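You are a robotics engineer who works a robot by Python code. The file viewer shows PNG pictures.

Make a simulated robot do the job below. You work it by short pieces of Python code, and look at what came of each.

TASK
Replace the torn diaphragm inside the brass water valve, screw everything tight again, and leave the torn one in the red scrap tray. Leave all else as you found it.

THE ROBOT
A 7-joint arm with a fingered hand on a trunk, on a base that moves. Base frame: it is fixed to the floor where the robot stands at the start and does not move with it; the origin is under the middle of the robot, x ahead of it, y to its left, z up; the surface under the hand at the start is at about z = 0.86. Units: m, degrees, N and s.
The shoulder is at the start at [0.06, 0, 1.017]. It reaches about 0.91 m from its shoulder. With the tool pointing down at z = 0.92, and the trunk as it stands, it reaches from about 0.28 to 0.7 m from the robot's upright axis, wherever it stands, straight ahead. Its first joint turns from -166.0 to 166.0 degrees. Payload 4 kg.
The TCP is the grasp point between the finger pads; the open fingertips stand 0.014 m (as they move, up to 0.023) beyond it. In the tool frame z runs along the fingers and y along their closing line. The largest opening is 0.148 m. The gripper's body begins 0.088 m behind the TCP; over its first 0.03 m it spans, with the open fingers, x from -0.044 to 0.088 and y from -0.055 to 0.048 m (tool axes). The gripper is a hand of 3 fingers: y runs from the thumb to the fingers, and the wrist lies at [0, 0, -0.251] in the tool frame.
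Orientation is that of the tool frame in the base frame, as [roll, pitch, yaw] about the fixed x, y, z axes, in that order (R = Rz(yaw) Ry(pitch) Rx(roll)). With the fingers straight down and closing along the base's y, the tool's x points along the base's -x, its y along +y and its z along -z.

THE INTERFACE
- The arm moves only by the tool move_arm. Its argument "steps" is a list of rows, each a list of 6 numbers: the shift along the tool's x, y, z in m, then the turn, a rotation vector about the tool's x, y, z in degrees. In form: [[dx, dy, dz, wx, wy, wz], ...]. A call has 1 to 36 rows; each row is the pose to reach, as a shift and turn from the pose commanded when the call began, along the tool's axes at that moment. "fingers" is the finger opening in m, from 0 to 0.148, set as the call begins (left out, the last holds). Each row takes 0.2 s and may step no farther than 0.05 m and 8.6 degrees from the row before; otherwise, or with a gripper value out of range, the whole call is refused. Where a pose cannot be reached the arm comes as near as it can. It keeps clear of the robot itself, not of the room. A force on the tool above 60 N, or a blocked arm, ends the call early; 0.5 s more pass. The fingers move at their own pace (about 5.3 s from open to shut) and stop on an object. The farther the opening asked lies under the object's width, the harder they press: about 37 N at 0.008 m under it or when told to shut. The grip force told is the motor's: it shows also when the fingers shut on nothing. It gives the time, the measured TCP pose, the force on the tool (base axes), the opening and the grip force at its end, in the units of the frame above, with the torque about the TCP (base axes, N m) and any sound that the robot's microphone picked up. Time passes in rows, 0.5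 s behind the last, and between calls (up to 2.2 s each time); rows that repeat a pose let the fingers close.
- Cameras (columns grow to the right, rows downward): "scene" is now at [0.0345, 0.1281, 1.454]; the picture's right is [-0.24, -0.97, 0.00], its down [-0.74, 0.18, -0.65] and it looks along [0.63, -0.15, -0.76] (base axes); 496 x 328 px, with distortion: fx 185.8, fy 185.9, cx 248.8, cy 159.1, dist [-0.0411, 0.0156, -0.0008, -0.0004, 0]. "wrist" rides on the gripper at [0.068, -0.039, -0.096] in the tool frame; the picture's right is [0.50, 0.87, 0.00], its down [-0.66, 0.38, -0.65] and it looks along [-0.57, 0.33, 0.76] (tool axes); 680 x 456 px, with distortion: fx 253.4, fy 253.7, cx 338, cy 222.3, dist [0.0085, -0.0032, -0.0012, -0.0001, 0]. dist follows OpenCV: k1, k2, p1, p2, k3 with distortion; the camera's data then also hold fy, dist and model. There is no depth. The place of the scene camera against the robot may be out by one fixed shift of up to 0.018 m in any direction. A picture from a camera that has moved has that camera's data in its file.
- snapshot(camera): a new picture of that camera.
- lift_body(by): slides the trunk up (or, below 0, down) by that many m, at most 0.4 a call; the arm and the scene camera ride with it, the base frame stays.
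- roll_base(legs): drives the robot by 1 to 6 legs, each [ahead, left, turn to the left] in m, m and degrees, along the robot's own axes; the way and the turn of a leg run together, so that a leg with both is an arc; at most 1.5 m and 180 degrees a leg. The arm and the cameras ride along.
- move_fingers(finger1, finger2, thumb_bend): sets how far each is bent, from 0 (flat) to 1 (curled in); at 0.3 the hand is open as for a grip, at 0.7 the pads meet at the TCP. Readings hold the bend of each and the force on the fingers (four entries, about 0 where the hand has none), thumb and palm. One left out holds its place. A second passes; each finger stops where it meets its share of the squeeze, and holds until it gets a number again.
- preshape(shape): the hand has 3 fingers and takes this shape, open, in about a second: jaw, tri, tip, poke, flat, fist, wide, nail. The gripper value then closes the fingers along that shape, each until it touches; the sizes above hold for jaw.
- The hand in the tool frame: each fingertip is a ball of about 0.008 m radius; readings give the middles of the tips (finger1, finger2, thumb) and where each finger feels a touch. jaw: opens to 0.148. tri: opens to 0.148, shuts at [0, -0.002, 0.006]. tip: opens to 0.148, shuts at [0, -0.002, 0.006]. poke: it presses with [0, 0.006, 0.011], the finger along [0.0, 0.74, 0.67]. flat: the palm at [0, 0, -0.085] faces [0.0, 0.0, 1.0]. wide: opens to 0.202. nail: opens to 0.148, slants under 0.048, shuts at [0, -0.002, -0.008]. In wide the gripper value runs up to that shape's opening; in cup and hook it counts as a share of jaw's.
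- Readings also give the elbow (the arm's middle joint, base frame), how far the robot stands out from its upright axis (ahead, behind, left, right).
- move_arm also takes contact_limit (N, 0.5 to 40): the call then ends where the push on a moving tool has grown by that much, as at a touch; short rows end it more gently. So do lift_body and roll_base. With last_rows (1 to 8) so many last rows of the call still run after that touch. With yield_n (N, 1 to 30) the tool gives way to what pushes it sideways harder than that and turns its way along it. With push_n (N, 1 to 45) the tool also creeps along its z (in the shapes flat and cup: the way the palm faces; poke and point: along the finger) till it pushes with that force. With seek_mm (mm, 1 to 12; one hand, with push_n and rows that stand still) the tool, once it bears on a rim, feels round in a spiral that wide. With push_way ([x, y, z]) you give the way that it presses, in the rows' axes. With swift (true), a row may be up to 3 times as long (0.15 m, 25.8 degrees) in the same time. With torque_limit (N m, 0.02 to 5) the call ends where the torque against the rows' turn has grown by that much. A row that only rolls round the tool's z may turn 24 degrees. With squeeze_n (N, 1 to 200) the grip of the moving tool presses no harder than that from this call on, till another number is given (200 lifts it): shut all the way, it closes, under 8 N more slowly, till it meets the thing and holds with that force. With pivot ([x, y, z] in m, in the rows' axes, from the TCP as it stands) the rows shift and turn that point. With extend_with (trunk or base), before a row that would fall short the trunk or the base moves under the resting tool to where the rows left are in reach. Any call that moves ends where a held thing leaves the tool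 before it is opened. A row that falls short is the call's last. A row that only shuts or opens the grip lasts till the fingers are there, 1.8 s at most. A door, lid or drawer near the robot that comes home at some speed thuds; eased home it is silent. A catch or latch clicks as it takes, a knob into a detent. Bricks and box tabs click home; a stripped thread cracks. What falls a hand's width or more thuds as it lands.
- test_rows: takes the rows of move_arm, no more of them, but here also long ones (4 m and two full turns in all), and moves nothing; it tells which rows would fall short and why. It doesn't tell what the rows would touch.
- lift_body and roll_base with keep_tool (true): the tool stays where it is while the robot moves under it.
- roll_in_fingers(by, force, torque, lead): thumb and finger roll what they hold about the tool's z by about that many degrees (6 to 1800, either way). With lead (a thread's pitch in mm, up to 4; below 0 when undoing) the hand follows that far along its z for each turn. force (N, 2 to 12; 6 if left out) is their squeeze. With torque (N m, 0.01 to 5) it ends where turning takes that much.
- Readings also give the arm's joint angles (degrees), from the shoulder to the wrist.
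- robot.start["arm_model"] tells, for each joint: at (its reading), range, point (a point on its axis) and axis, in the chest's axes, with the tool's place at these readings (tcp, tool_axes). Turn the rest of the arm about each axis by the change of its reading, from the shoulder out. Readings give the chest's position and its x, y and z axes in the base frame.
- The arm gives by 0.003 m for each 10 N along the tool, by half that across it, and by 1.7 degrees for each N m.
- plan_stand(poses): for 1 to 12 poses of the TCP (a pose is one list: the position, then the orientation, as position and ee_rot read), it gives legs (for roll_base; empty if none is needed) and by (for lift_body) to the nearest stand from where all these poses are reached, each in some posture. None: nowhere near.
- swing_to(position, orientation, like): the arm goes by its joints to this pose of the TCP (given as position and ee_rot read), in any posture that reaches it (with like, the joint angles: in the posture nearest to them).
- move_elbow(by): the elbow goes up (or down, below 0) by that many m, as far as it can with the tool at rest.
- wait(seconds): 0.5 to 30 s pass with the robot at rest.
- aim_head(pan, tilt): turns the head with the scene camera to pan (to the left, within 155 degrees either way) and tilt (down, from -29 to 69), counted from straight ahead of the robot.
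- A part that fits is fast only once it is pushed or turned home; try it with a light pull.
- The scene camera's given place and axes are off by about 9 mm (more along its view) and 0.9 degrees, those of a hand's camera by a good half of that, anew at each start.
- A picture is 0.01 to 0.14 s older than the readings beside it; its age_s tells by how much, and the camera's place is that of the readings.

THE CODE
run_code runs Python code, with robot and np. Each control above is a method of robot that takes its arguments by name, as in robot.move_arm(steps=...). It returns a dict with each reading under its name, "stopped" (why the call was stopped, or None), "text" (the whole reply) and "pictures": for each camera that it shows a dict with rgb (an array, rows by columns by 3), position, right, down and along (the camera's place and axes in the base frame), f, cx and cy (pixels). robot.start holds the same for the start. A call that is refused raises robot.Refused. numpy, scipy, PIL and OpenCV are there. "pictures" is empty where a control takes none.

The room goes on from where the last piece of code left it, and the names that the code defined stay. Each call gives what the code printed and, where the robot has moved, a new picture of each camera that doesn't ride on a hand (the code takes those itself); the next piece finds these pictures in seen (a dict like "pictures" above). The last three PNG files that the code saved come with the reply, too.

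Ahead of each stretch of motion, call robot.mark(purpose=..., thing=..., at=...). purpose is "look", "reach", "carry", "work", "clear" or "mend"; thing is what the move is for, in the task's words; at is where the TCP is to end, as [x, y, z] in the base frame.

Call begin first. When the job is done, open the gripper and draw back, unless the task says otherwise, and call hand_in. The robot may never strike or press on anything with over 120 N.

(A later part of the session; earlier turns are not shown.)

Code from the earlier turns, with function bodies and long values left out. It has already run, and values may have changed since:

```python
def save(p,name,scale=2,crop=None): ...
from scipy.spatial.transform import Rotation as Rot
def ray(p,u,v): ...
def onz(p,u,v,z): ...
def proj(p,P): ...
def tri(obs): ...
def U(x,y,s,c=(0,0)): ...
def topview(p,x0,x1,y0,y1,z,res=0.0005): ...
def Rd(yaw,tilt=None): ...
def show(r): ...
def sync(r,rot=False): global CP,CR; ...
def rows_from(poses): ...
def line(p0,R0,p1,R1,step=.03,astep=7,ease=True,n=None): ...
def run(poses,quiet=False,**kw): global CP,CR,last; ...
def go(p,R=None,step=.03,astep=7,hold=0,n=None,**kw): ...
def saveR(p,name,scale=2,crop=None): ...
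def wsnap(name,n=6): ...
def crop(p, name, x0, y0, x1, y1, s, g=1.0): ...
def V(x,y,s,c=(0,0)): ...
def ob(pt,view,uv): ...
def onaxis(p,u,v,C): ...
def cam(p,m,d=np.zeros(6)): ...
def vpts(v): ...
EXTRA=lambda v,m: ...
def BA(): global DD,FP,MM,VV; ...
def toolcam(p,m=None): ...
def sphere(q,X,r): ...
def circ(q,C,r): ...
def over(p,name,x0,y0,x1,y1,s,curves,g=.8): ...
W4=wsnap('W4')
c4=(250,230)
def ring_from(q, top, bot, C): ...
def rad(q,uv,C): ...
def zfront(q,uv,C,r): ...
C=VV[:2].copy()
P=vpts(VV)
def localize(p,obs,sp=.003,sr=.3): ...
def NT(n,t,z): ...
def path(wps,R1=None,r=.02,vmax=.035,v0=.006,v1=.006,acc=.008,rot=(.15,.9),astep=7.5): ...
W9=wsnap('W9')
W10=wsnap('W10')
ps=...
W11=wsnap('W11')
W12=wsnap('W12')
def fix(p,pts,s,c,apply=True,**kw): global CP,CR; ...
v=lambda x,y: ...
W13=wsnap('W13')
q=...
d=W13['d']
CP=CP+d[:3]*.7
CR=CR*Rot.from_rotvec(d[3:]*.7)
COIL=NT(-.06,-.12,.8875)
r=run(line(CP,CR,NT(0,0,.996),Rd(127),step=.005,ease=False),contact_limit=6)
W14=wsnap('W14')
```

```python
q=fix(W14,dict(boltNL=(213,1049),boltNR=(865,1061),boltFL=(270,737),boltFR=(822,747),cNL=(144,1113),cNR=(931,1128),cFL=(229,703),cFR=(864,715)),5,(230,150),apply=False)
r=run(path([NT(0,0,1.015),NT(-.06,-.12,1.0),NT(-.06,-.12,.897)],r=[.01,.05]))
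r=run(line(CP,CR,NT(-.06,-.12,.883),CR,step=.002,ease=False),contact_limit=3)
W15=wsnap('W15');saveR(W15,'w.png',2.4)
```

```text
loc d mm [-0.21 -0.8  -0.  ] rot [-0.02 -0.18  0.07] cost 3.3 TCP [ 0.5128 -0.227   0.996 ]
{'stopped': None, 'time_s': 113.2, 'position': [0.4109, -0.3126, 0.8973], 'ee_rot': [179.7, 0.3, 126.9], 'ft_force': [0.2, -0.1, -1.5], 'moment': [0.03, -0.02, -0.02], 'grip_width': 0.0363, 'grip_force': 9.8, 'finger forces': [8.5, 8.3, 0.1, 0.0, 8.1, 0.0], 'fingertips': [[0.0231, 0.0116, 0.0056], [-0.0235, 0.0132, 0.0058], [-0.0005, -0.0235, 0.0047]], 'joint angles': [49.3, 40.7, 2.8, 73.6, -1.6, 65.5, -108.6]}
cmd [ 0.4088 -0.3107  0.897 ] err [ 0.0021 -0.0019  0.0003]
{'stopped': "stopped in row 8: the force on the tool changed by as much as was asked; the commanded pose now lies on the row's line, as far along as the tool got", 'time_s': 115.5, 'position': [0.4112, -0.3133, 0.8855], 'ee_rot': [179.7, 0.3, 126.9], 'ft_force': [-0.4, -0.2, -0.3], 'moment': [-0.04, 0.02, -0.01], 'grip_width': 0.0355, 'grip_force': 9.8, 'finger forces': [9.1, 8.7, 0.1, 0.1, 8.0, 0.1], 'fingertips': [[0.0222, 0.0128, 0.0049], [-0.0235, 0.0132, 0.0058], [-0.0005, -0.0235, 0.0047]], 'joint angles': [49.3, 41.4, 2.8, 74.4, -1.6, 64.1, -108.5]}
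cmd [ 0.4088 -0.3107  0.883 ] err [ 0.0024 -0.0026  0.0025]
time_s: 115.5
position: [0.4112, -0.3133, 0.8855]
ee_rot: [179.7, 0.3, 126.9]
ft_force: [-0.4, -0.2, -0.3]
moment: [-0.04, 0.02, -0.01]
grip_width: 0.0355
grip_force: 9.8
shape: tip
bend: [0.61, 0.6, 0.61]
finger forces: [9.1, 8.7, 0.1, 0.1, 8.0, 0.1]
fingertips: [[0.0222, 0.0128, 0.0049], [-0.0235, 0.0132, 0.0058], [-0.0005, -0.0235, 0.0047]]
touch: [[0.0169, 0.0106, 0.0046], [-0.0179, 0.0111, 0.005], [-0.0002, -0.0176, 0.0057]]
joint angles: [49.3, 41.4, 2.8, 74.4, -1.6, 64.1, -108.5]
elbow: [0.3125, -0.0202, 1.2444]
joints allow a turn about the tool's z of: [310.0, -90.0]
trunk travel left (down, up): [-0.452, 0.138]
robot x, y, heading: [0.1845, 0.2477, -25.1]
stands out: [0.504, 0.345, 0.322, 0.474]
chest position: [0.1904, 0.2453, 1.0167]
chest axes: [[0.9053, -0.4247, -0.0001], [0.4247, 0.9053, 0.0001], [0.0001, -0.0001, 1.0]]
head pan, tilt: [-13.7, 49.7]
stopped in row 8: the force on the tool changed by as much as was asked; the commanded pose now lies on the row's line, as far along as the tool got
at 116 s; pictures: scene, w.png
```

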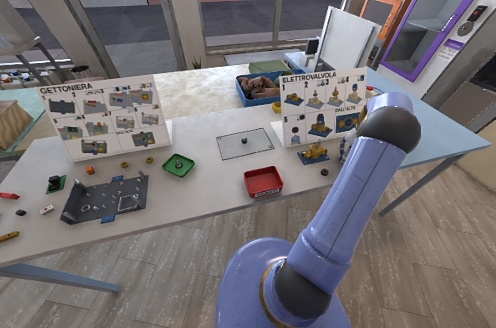

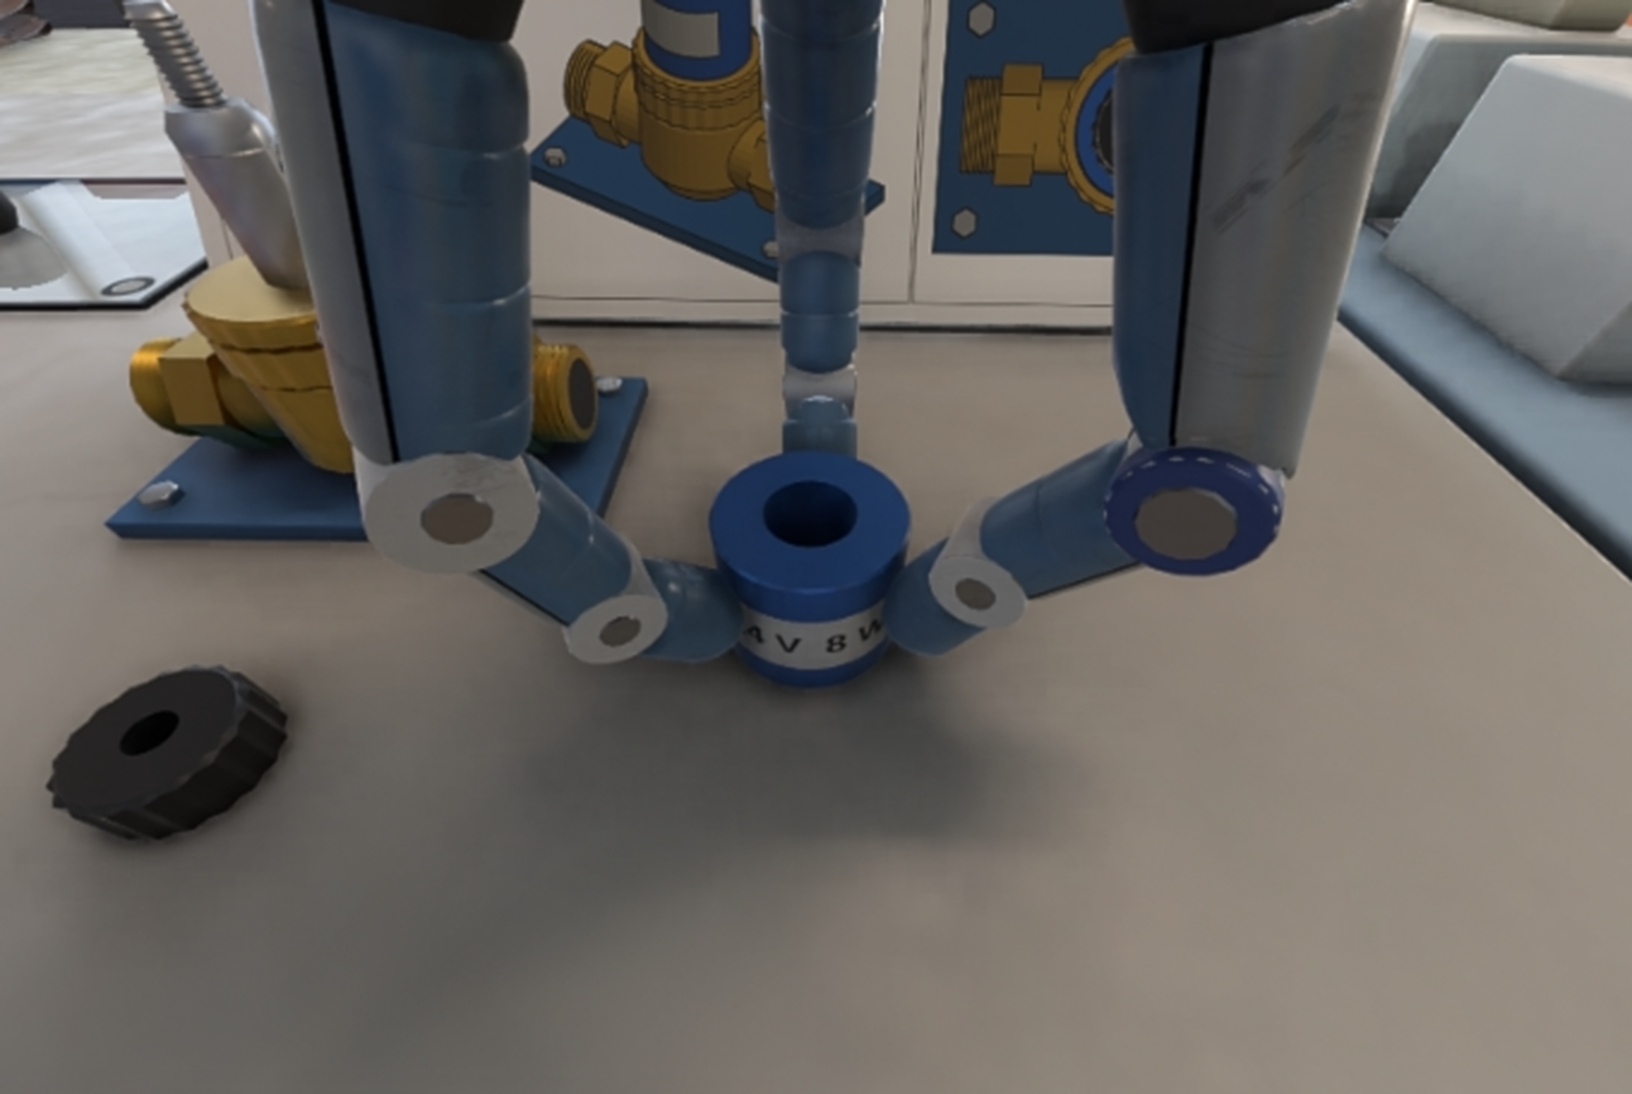

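```python
CP[2]=.8852;W15['CP']=CP.copy();COIL=CP.copy()
q=fix(W15,dict(boltNL=(159,491),boltFR=(609,382),cNL=(105,523),cFR=(647,378)),2.4,(0,0),apply=False)
over(W15,'a.png',35,0,175,200,7,[circ(q,[*C,z],r_) for z,r_ in[(.913,.024),(.907,.024),(.899,.0235),(.946,.007),(.940,.0085),(.962,.0033)]])
q=fix(W9,dict(boltNL=(171,481),boltNR=(796,929),cNL=(83,493),cFR=(1141,762)),5,(340,70),apply=False)
over(W9,'b.png',380,90,480,200,10,[circ(q,[*C,z],r_) for z,r_ in[(.913,.024),(.907,.024),(.899,.0235)]])
q4=cam(W4,MM,DD['W4'])
print('hex top',tri([(q,*V(335,293,5,(340,70))),(q4,*V(237,672,7,c4))]),tri([(q,*V(393,327,5,(340,70))),(q4,*V(348,674,7,c4))]))
```

```text
loc d mm [ 1.81 -0.03  1.57] rot [ 0.13 -0.35 -0.  ] cost 7.8 TCP [ 0.4106 -0.3107  0.8868]
loc d mm [-0.01  0.57  0.88] rot [-0.54 -0.05 -0.1 ] cost 9.2 TCP [ 0.4264 -0.1864  0.8889]
hex top (array([ 0.5235, -0.1835,  0.8965]), [0.0002, 0.0002]) (array([ 0.5182, -0.1941,  0.8967]), [0.0004, 0.0004])
at 116 s; pictures: a.png, b.png
```

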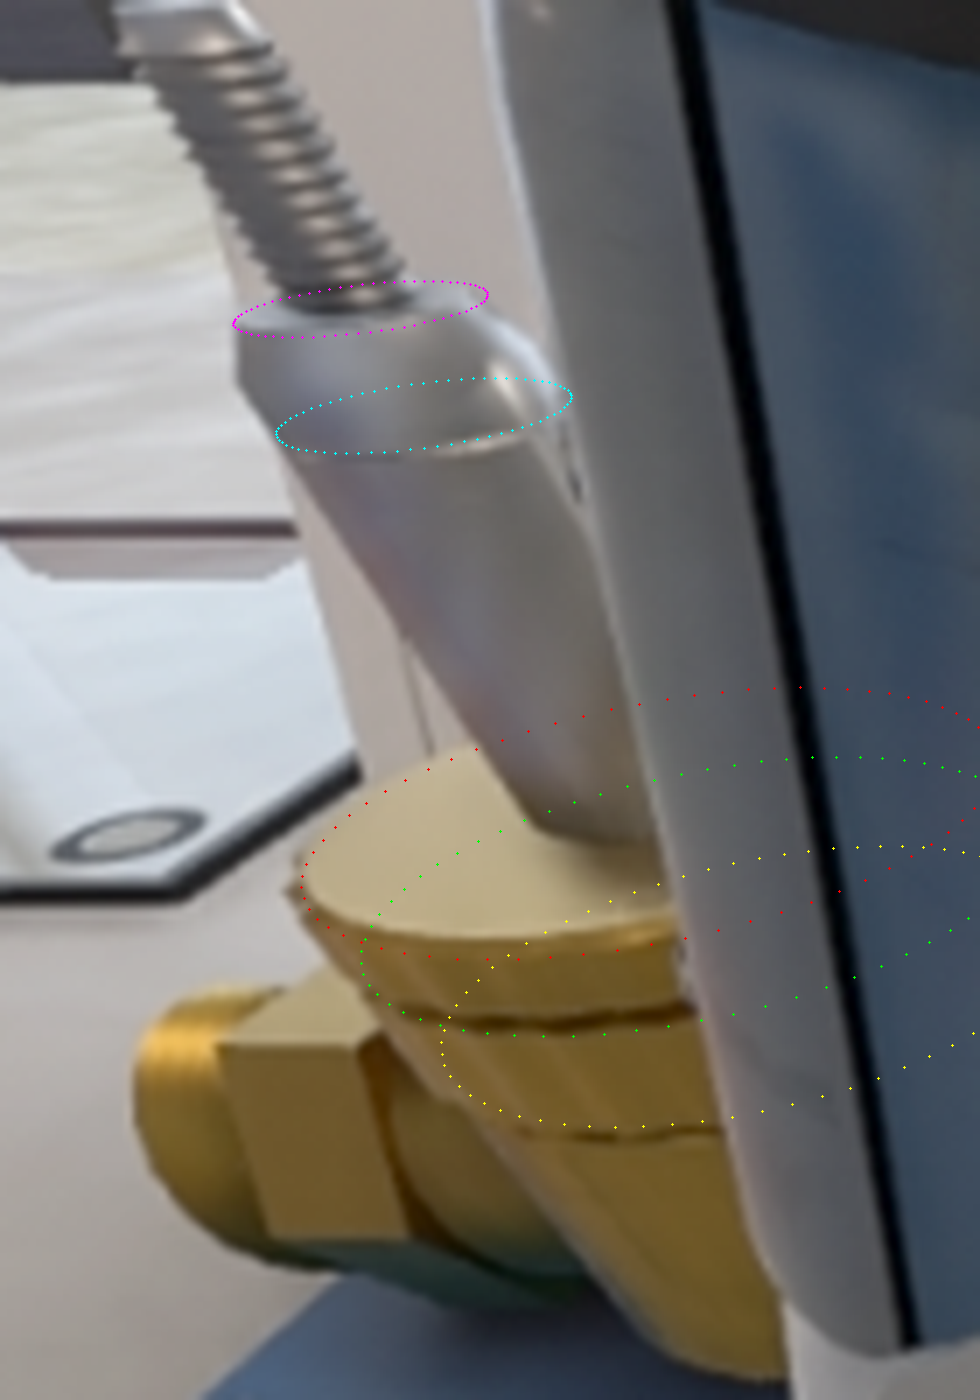

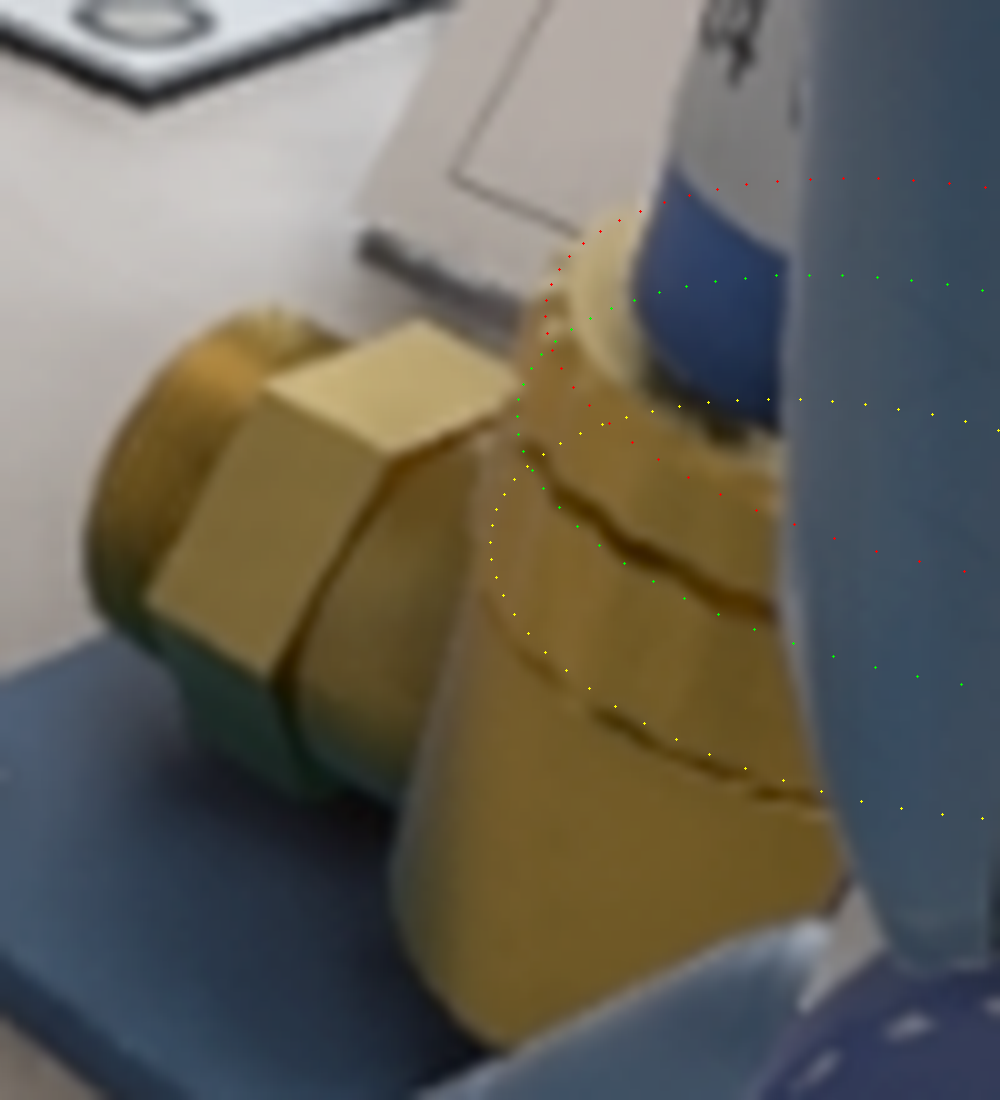

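```python
robot.mark(purpose='clear',thing='blue coil',at=(CP+[0,0,.04]).tolist())
ps=[(CP+[0,0,dz],CR) for dz in(0,0,.001,.005,.014,.027,.04)]
r=run(ps,fingers=.066,quiet=True)
W16=wsnap('W16');crop(W16,'a.png',230,170,450,350,5,.8)
robot.mark(purpose='reach',thing='brass bonnet of the valve',at=NT(0,0,.9145).tolist())
r=run(path([NT(-.06,-.12,1.0),NT(0,0,1.01),NT(0,0,.945)],Rd(127),r=[.04,.025]))
W17=wsnap('W17');q=cam(W17,MM)
over(W17,'b.png',230,160,450,370,6,[proj(q,X) for X in P.values()])
```

```text
{'stopped': None, 'time_s': 121.2, 'position': [0.5151, -0.228, 0.9455], 'ee_rot': [179.7, 0.2, 126.9], 'ft_force': [0.6, -0.2, -0.6], 'moment': [0.0, -0.01, -0.03], 'grip_width': 0.0663, 'grip_force': 0.1, 'finger forces': [0.0, 0.1, 0.0, 0.0, 0.0, 0.1], 'fingertips': [[0.0347, 0.0199, 0.0056], [-0.0357, 0.0205, 0.0064], [-0.0003, -0.041, 0.0056]], 'joint angles': [37.2, 32.0, 5.2, 80.2, -2.6, 67.8, -93.8]}
cmd [ 0.513  -0.2262  0.945 ] err [ 0.0021 -0.0018  0.0005]
at 121 s; pictures: scene, a.png, b.png
```

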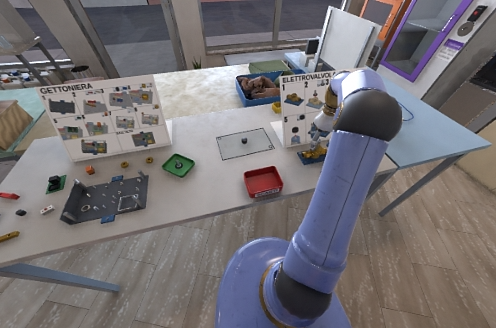

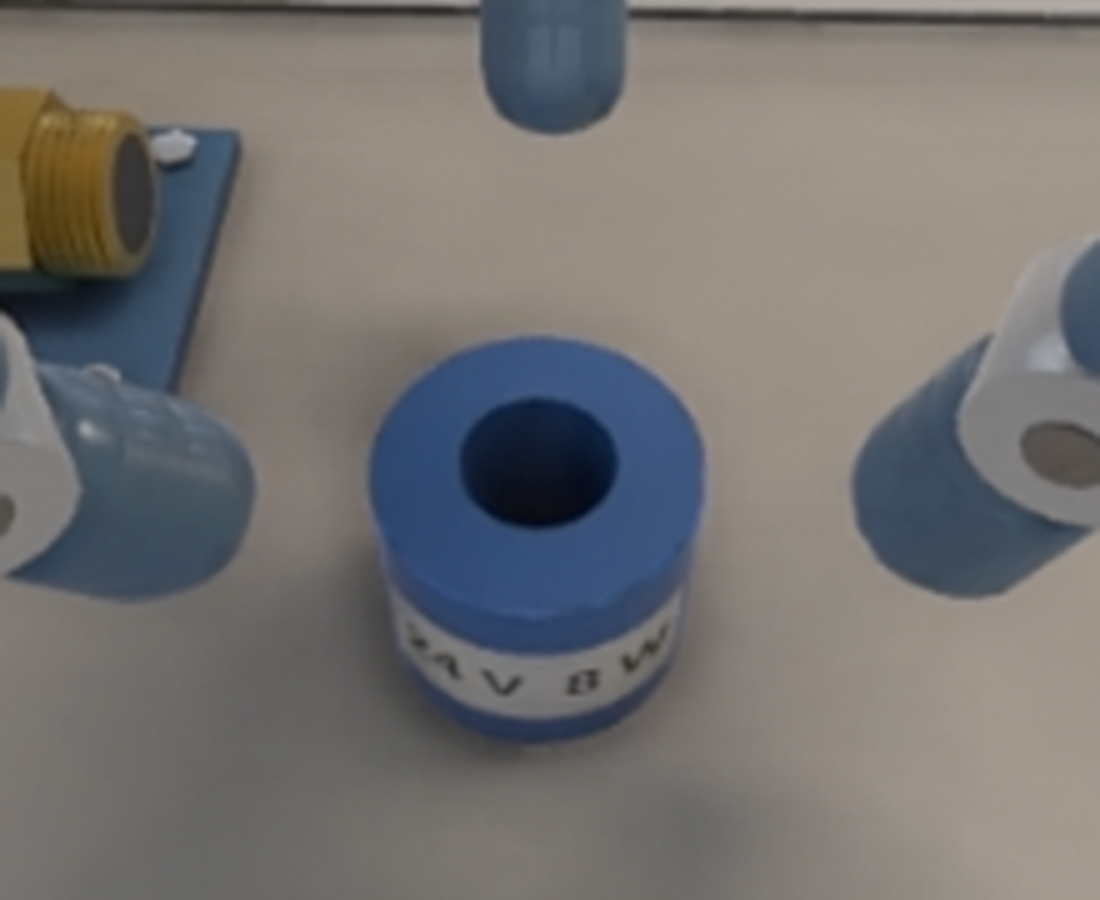

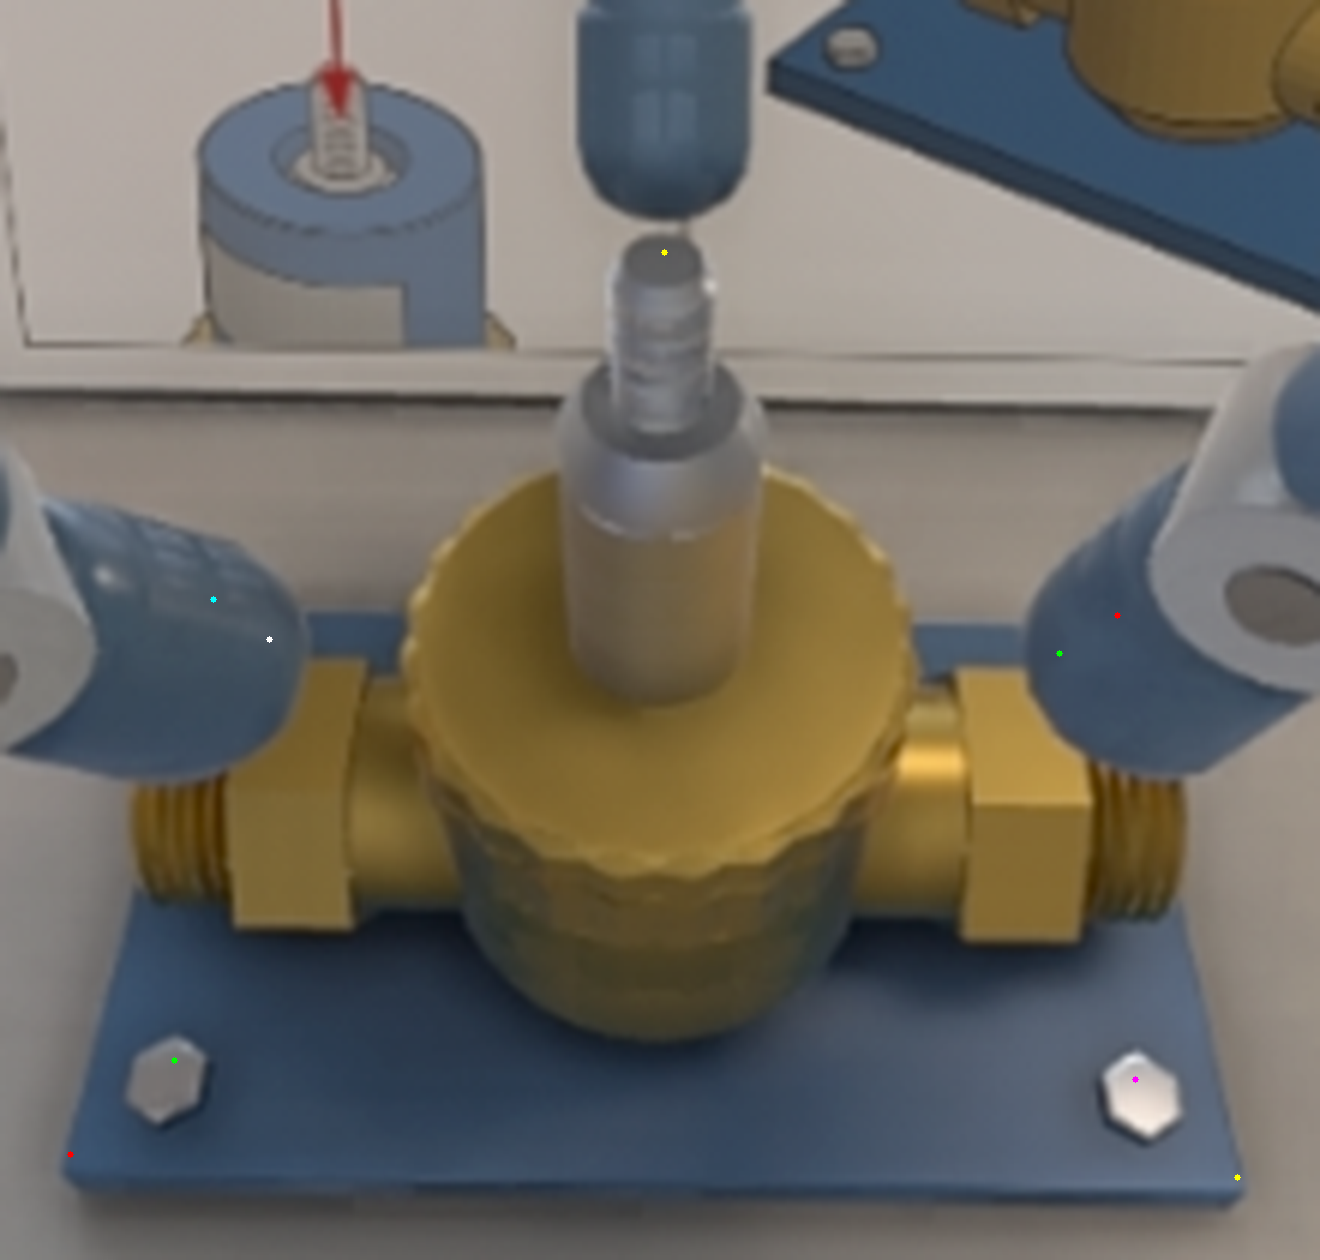

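```python
def part(d,k=.7):
    global CP,CR
    CP=CP+d[:3]*k;CR=CR*Rot.from_rotvec(d[3:]*k)
q=fix(W17,dict(boltNL=(168,1078),boltNR=(1142,1093),cNL=(61,1172),cNR=(1245,1192),stud=(663,260)),6,(230,160),apply=False);part(W17['d'])
r=go(NT(0,0,.9145),Rd(127),step=.012,fingers=.056,contact_limit=6)
r=go(CP,fingers=0,squeeze_n=12,hold=3);print(r['mean force'],r['touch'])
W18=wsnap('W18');q=cam(W18,MM)
over(W18,'b.png',220,120,460,350,5.5,[proj(q,X) for X in P.values()])
```

```text
loc d mm [ 1.86 -0.87 -1.13] rot [0.03 0.07 0.17] cost 2.7 TCP [ 0.5148 -0.2271  0.9439]
{'stopped': None, 'time_s': 122.9, 'position': [0.5133, -0.2269, 0.9167], 'ee_rot': [179.7, 0.3, 127.5], 'ft_force': [-0.1, -0.5, -0.4], 'moment': [-0.02, 0.01, 0.01], 'grip_width': 0.0565, 'grip_force': 0.0, 'finger forces': [0.1, 0.0, 0.0, 0.0, 0.1, 0.1], 'fingertips': [[0.0305, 0.0181, 0.0059], [-0.0306, 0.0182, 0.0062], [-0.0002, -0.0353, 0.0062]], 'joint angles': [37.5, 33.3, 5.2, 83.1, -2.8, 63.5, -94.3]}
cmd [ 0.513  -0.2262  0.9145] err [ 0.0003 -0.0007  0.0022]
{'stopped': None, 'time_s': 124.5, 'position': [0.5134, -0.2269, 0.9163], 'ee_rot': [179.5, 0.3, 127.4], 'ft_force': [-0.4, -0.1, -0.5], 'moment': [0.02, -0.01, 0.04], 'grip_width': 0.0468, 'grip_force': 11.9, 'finger forces': [10.7, 10.1, 0.1, 0.0, 9.6, 0.0], 'fingertips': [[0.0261, 0.0138, 0.0054], [-0.0261, 0.0152, 0.005], [0.0004, -0.0293, 0.0053]], 'joint angles': [37.5, 33.3, 5.3, 83.2, -2.8, 63.4, -94.4]}
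cmd [ 0.513  -0.2262  0.9145] err [ 0.0004 -0.0007  0.0018]
[-0.02, 0.3, 0.11] [[0.021, 0.0127, 0.0065], [-0.0217, 0.0119, 0.0046], [0.0008, -0.0244, 0.0044]]
at 125 s; pictures: scene, b.png
```

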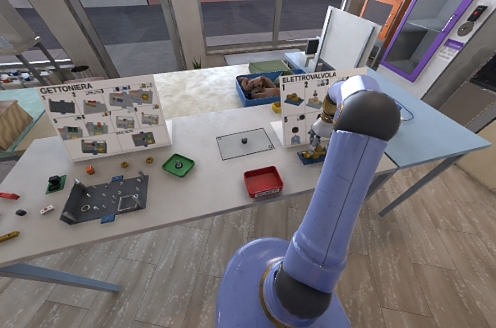

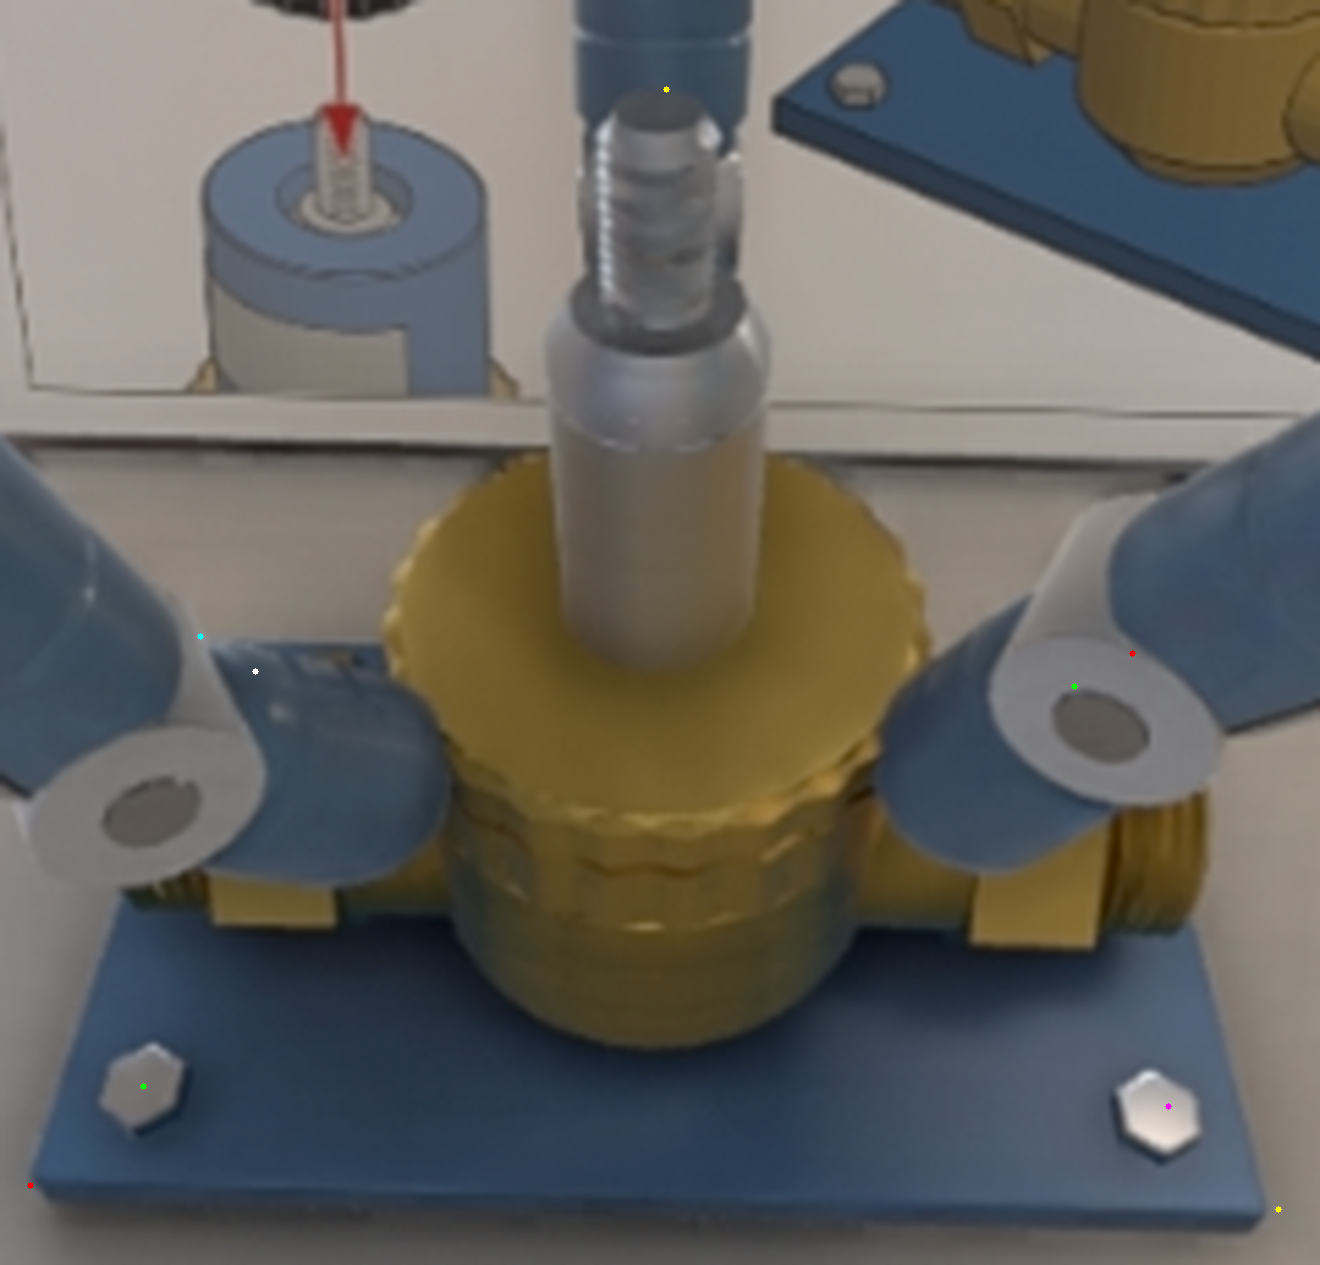

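```python
q=fix(W18,dict(boltNL=(143,1086),boltNR=(1158,1111),cNL=(30,1181),cNR=(1267,1212),stud=(658,109)),5.5,(220,120),apply=False)
robot.mark(purpose='work',thing='brass bonnet of the valve',at=NT(0,0,.922).tolist())
r=robot.roll_in_fingers(by=-1080,force=12,lead=-1.2);last=r;print(r['text'])
W19=wsnap('W19')
over(W19,'b.png',220,100,460,400,4.5,[])
```

```text
loc d mm [-0.51 -0.32  1.43] rot [ 0.04  0.11 -0.31] cost 3.9 TCP [ 0.5125 -0.2265  0.9159]
time_s: 195.9
position: [0.5142, -0.2258, 0.9192]
ee_rot: [179.5, -0.4, -142.6]
ft_force: [0.1, 0.5, -0.1]
mean force: [-0.17, -0.03, -0.45]
moment: [-0.01, 0.01, -0.01]
grip_width: 0.0594
grip_force: 0.1
shape: tip
bend: [0.54, 0.54, 0.54]
finger forces: [0.0, 0.1, 0.0, 0.0, 0.0, 0.1]
fingertips: [[0.0323, 0.0187, 0.006], [-0.0327, 0.0193, 0.0062], [-0.0004, -0.0383, 0.0055]]
joint angles: [54.7, 37.1, 32.6, 82.3, -21.1, 67.1, -171.5]
elbow: [0.3069, 0.0001, 1.269]
trunk travel left (down, up): [-0.453, 0.137]
robot x, y, heading: [0.1845, 0.2477, -25.1]
stands out: [0.566, 0.345, 0.322, 0.397]
chest position: [0.1894, 0.2442, 1.0188]
chest axes: [[0.9053, -0.4247, -0.0001], [0.4247, 0.9053, 0.0], [0.0, -0.0001, 1.0]]
head pan, tilt: [-13.7, 49.7]
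fingers rolled: -990.0
strokes: 7
at 196 s; pictures: scene, b.png
```

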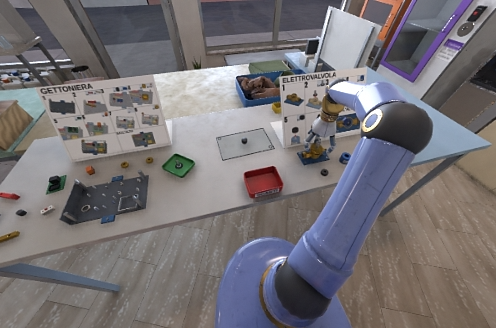

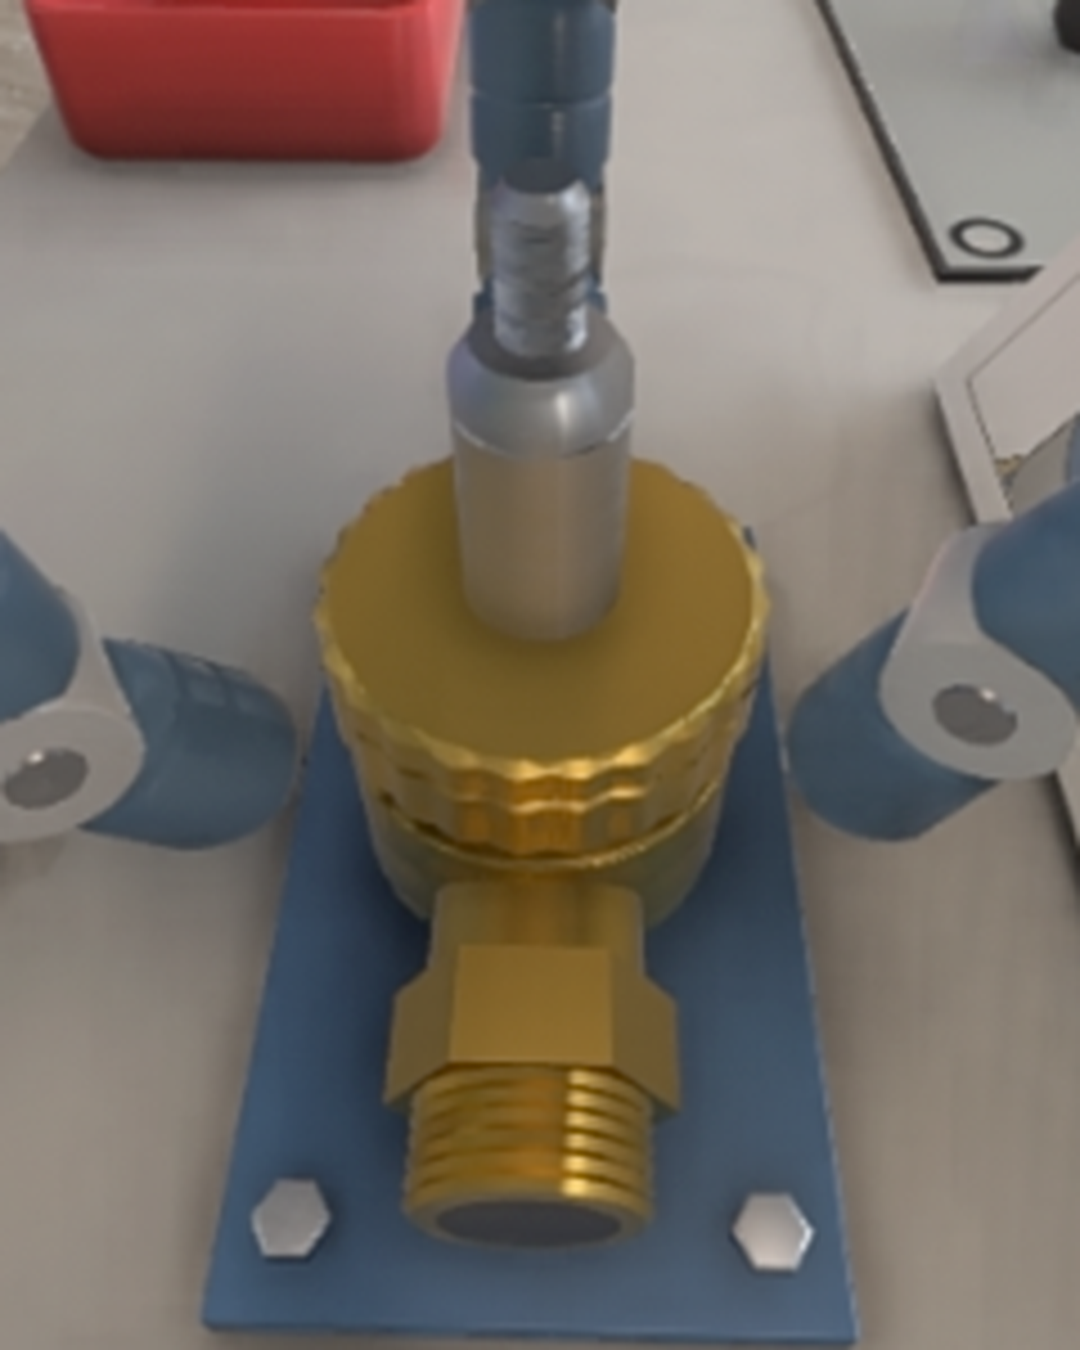

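```python
CP=NT(0,0,.919);CR=Rd(217.4);W19['CP']=CP.copy();W19['CR']=CR
q=fix(W19,dict(boltNR=(291,1218),boltFR=(772,1231),cNR=(200,1323),cFR=(859,1338)),4.5,(220,100),apply=False)
print('stud',onaxis(q,*V(542,174,4.5,(220,100)),C))
q18=cam(W18,MM,W18['d']);print(onaxis(q18,*V(658,109,5.5,(220,120)),C))
print(V(542,174,4.5,(220,100)),V(658,109,5.5,(220,120)))
over(W19,'b.png',260,120,420,330,6,[circ(q,[*C,z],r_) for z,r_ in[(.9175,.0235),(.9015,.0235),(.898,.0235),(.9655,.0033)]])
```

```text
loc d mm [-0.12  0.36 -0.51] rot [0.03 0.05 0.19] cost 22.4 TCP [ 0.5129 -0.2258  0.9185]
stud [ 0.5125 -0.226   0.9654]
[ 0.513  -0.2262  0.9621]
(338.94444444444446, 316.72222222222223) (339.77272727272725, 315.5909090909091)
at 196 s; pictures: b.png
```

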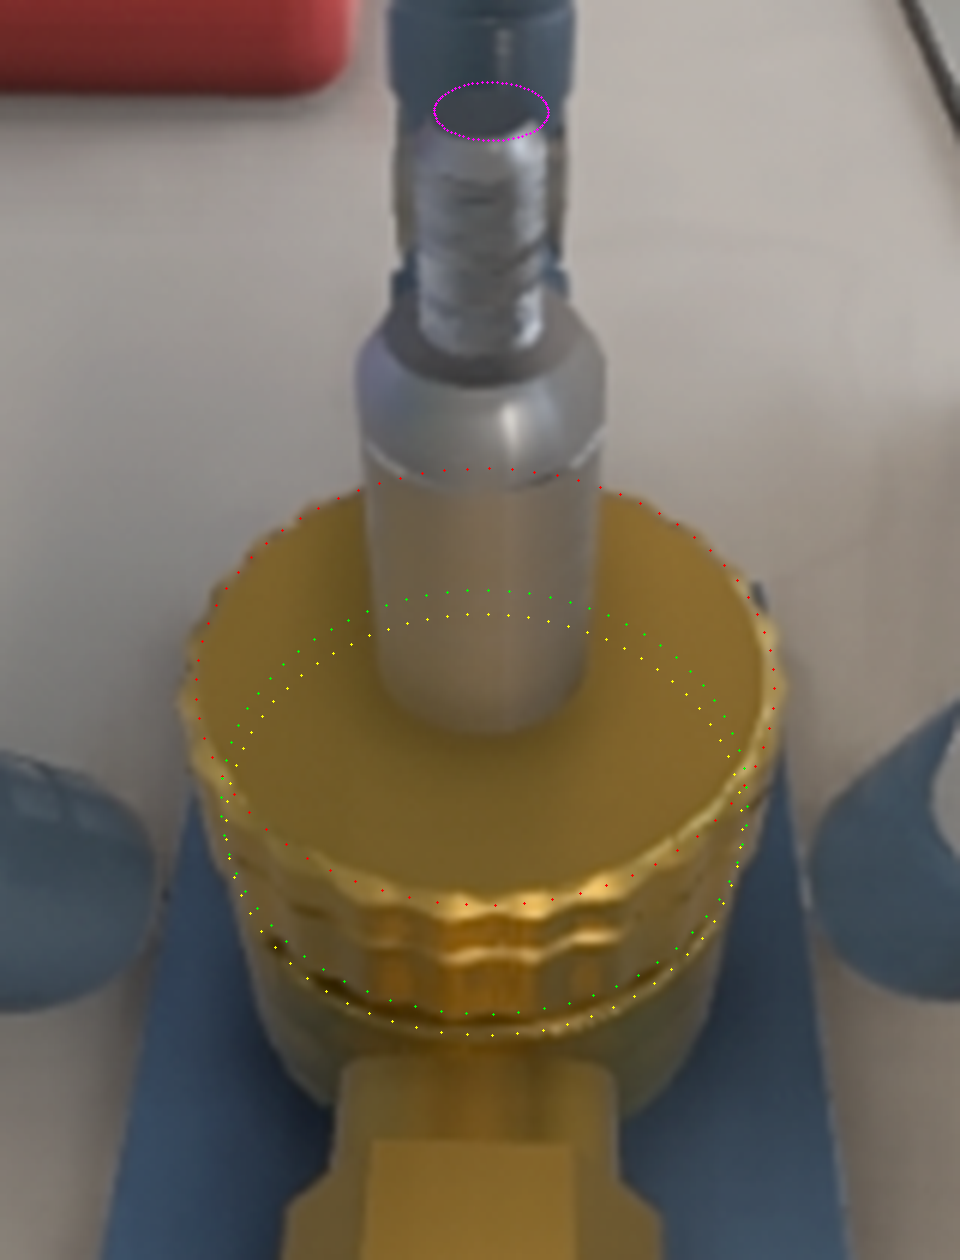

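```python
def yawof(R): return R.as_euler('xyz',degrees=True)[2]%360
def spin(dyaw,dz=0,astep=22,R1=None,p1=None):
    n=int(np.ceil(abs(dyaw)/astep))+1
    w=np.ones(n);w[0]=w[-1]=.5;s=np.cumsum(w)/w.sum()
    Re=CR*Rot.from_rotvec([0,0,-dyaw],degrees=True)
    cor=np.zeros(3) if R1 is None else (R1*Re.inv()).as_rotvec()
    dp=np.array([0,0,dz]) if p1 is None else np.array(p1)-CP
    return [(CP+dp*k,Rot.from_rotvec(cor*k)*CR*Rot.from_rotvec([0,0,-dyaw*k],degrees=True)) for k in s]
def brief(r,t=''): print(t,r['stopped'],r['time_s'],r['position'],r['ee_rot'],'F',r['ft_force'],r.get('mean force'),'M',r['moment'],'w',r['grip_width'],r['grip_force'],'j7',r['joint angles'][6],{k:v for k,v in r.items() if 'sound' in k or 'heard' in k})
CR=Rot.from_euler('xyz',[179.8,-.15,217.3],degrees=True)
r=run(spin(-177.3,R1=Rd(40),p1=NT(0,0,.918)),quiet=True);brief(r,'back')
r=go(CP,fingers=0,squeeze_n=12,hold=1,quiet=True);brief(r,'grip')
r=run(spin(160,.0006,astep=18),quiet=True,torque_limit=.5);brief(r,'turn')
z0=CP[2]
r=run(line(CP,CR,CP+[0,0,.004],CR,step=.001,ease=False),quiet=True,contact_limit=3);brief(r,'pull')
W20=wsnap('W20');q=cam(W20,MM)
over(W20,'b.png',200,100,480,420,4.5,[proj(q,X) for X in P.values()])
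```

```text
back None 198.4 [0.5143, -0.2257, 0.9188] [-179.5, 0.3, 40.0] F [0.4, 0.0, 0.7] None M [0.01, -0.03, 0.01] w 0.0599 0.1 j7 -11.0 {}
grip None 199.8 [0.5148, -0.2249, 0.9191] [-179.6, 0.4, 40.3] F [-0.4, 0.4, 0.0] [-0.15, -0.34, 0.02] M [-0.02, 0.0, -0.04] w 0.0445 11.8 j7 -11.2 {}
turn None 202.2 [0.5156, -0.2266, 0.9189] [179.9, -0.6, -159.6] F [-2.8, -1.2, 0.0] None M [-0.03, 0.0, 0.0] w 0.0444 12.4 j7 -156.6 {}
pull None 203.8 [0.5153, -0.225, 0.9227] [179.8, -0.5, -159.5] F [-1.9, -1.3, -1.6] None M [0.0, 0.01, 0.02] w 0.0439 11.4 j7 -156.8 {}
at 204 s; pictures: scene, b.png
```

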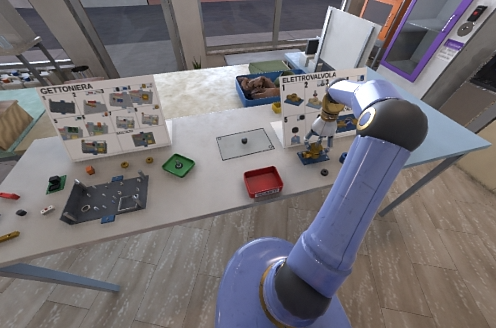

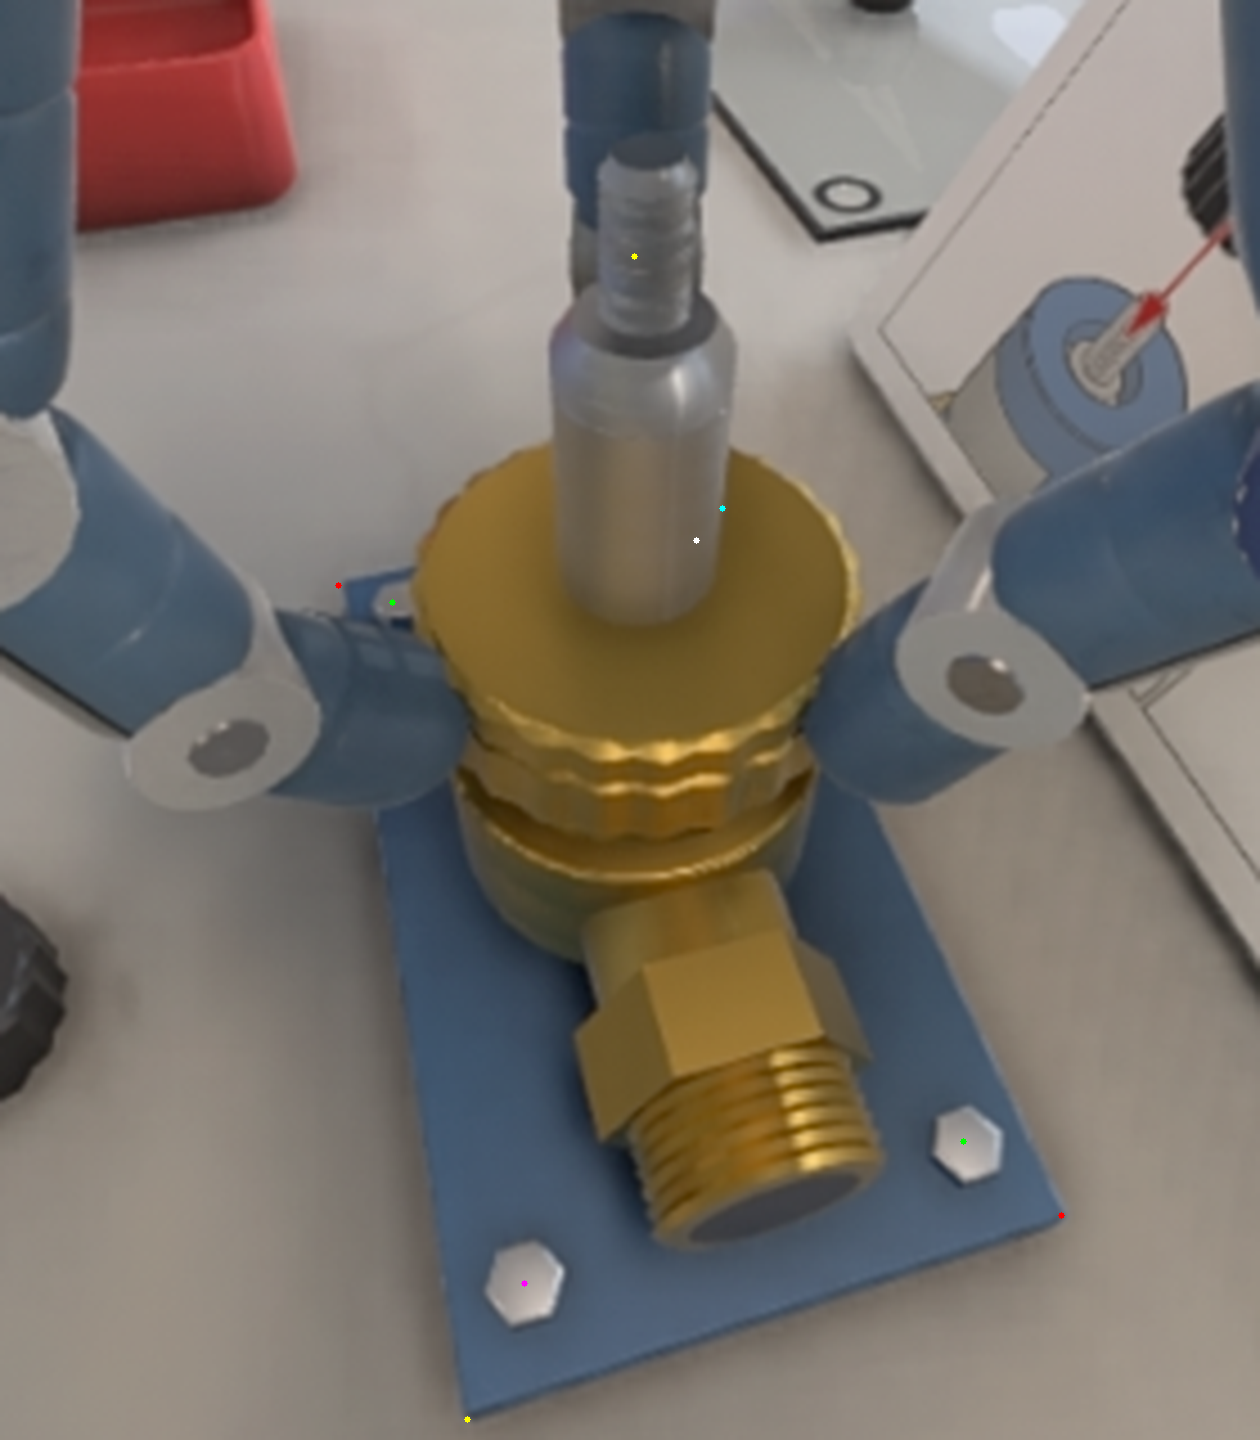

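```python
q=fix(W20,dict(boltNR=(526,1282),boltFR=(968,1143),cNR=(464,1416),cFR=(1067,1216),cNL=(341,583)),4.5,(200,100),apply=False)
print('stud',onaxis(q,*V(648,152,4.5,(200,100)),C))
BON=NT(-.065,.115,.877)
robot.mark(purpose='carry',thing='brass bonnet',at=BON.tolist())
ps=[(CP+[-.0005,-.0004,.002],CR)]+line(CP+[-.0005,-.0004,.002],CR,CP+[-.0005,-.0004,.05],CR,step=.005,ease=False)
r=run(ps,quiet=True,contact_limit=5);brief(r,'lift')
W21=wsnap('W21');q=cam(W21,MM)
over(W21,'b.png',200,100,480,420,4.5,[proj(q,X) for X in P.values()])
save(robot.snapshot(camera='scene')['pictures']['scene'],'sc.png',10,(270,100,370,190))
```

```text
loc d mm [-0.41  0.08 -0.83] rot [-0.25 -0.26 -0.35] cost 16.7 TCP [ 0.5126 -0.2261  0.9218]
stud [ 0.5135 -0.2266  0.97  ]
lift None 206.5 [0.5143, -0.2261, 0.9729] [179.8, -0.6, -159.8] F [0.1, 0.4, -1.9] None M [0.02, 0.0, -0.01] w 0.0443 11.7 j7 -158.0 {}
at 206 s; pictures: scene, b.png, sc.png
```

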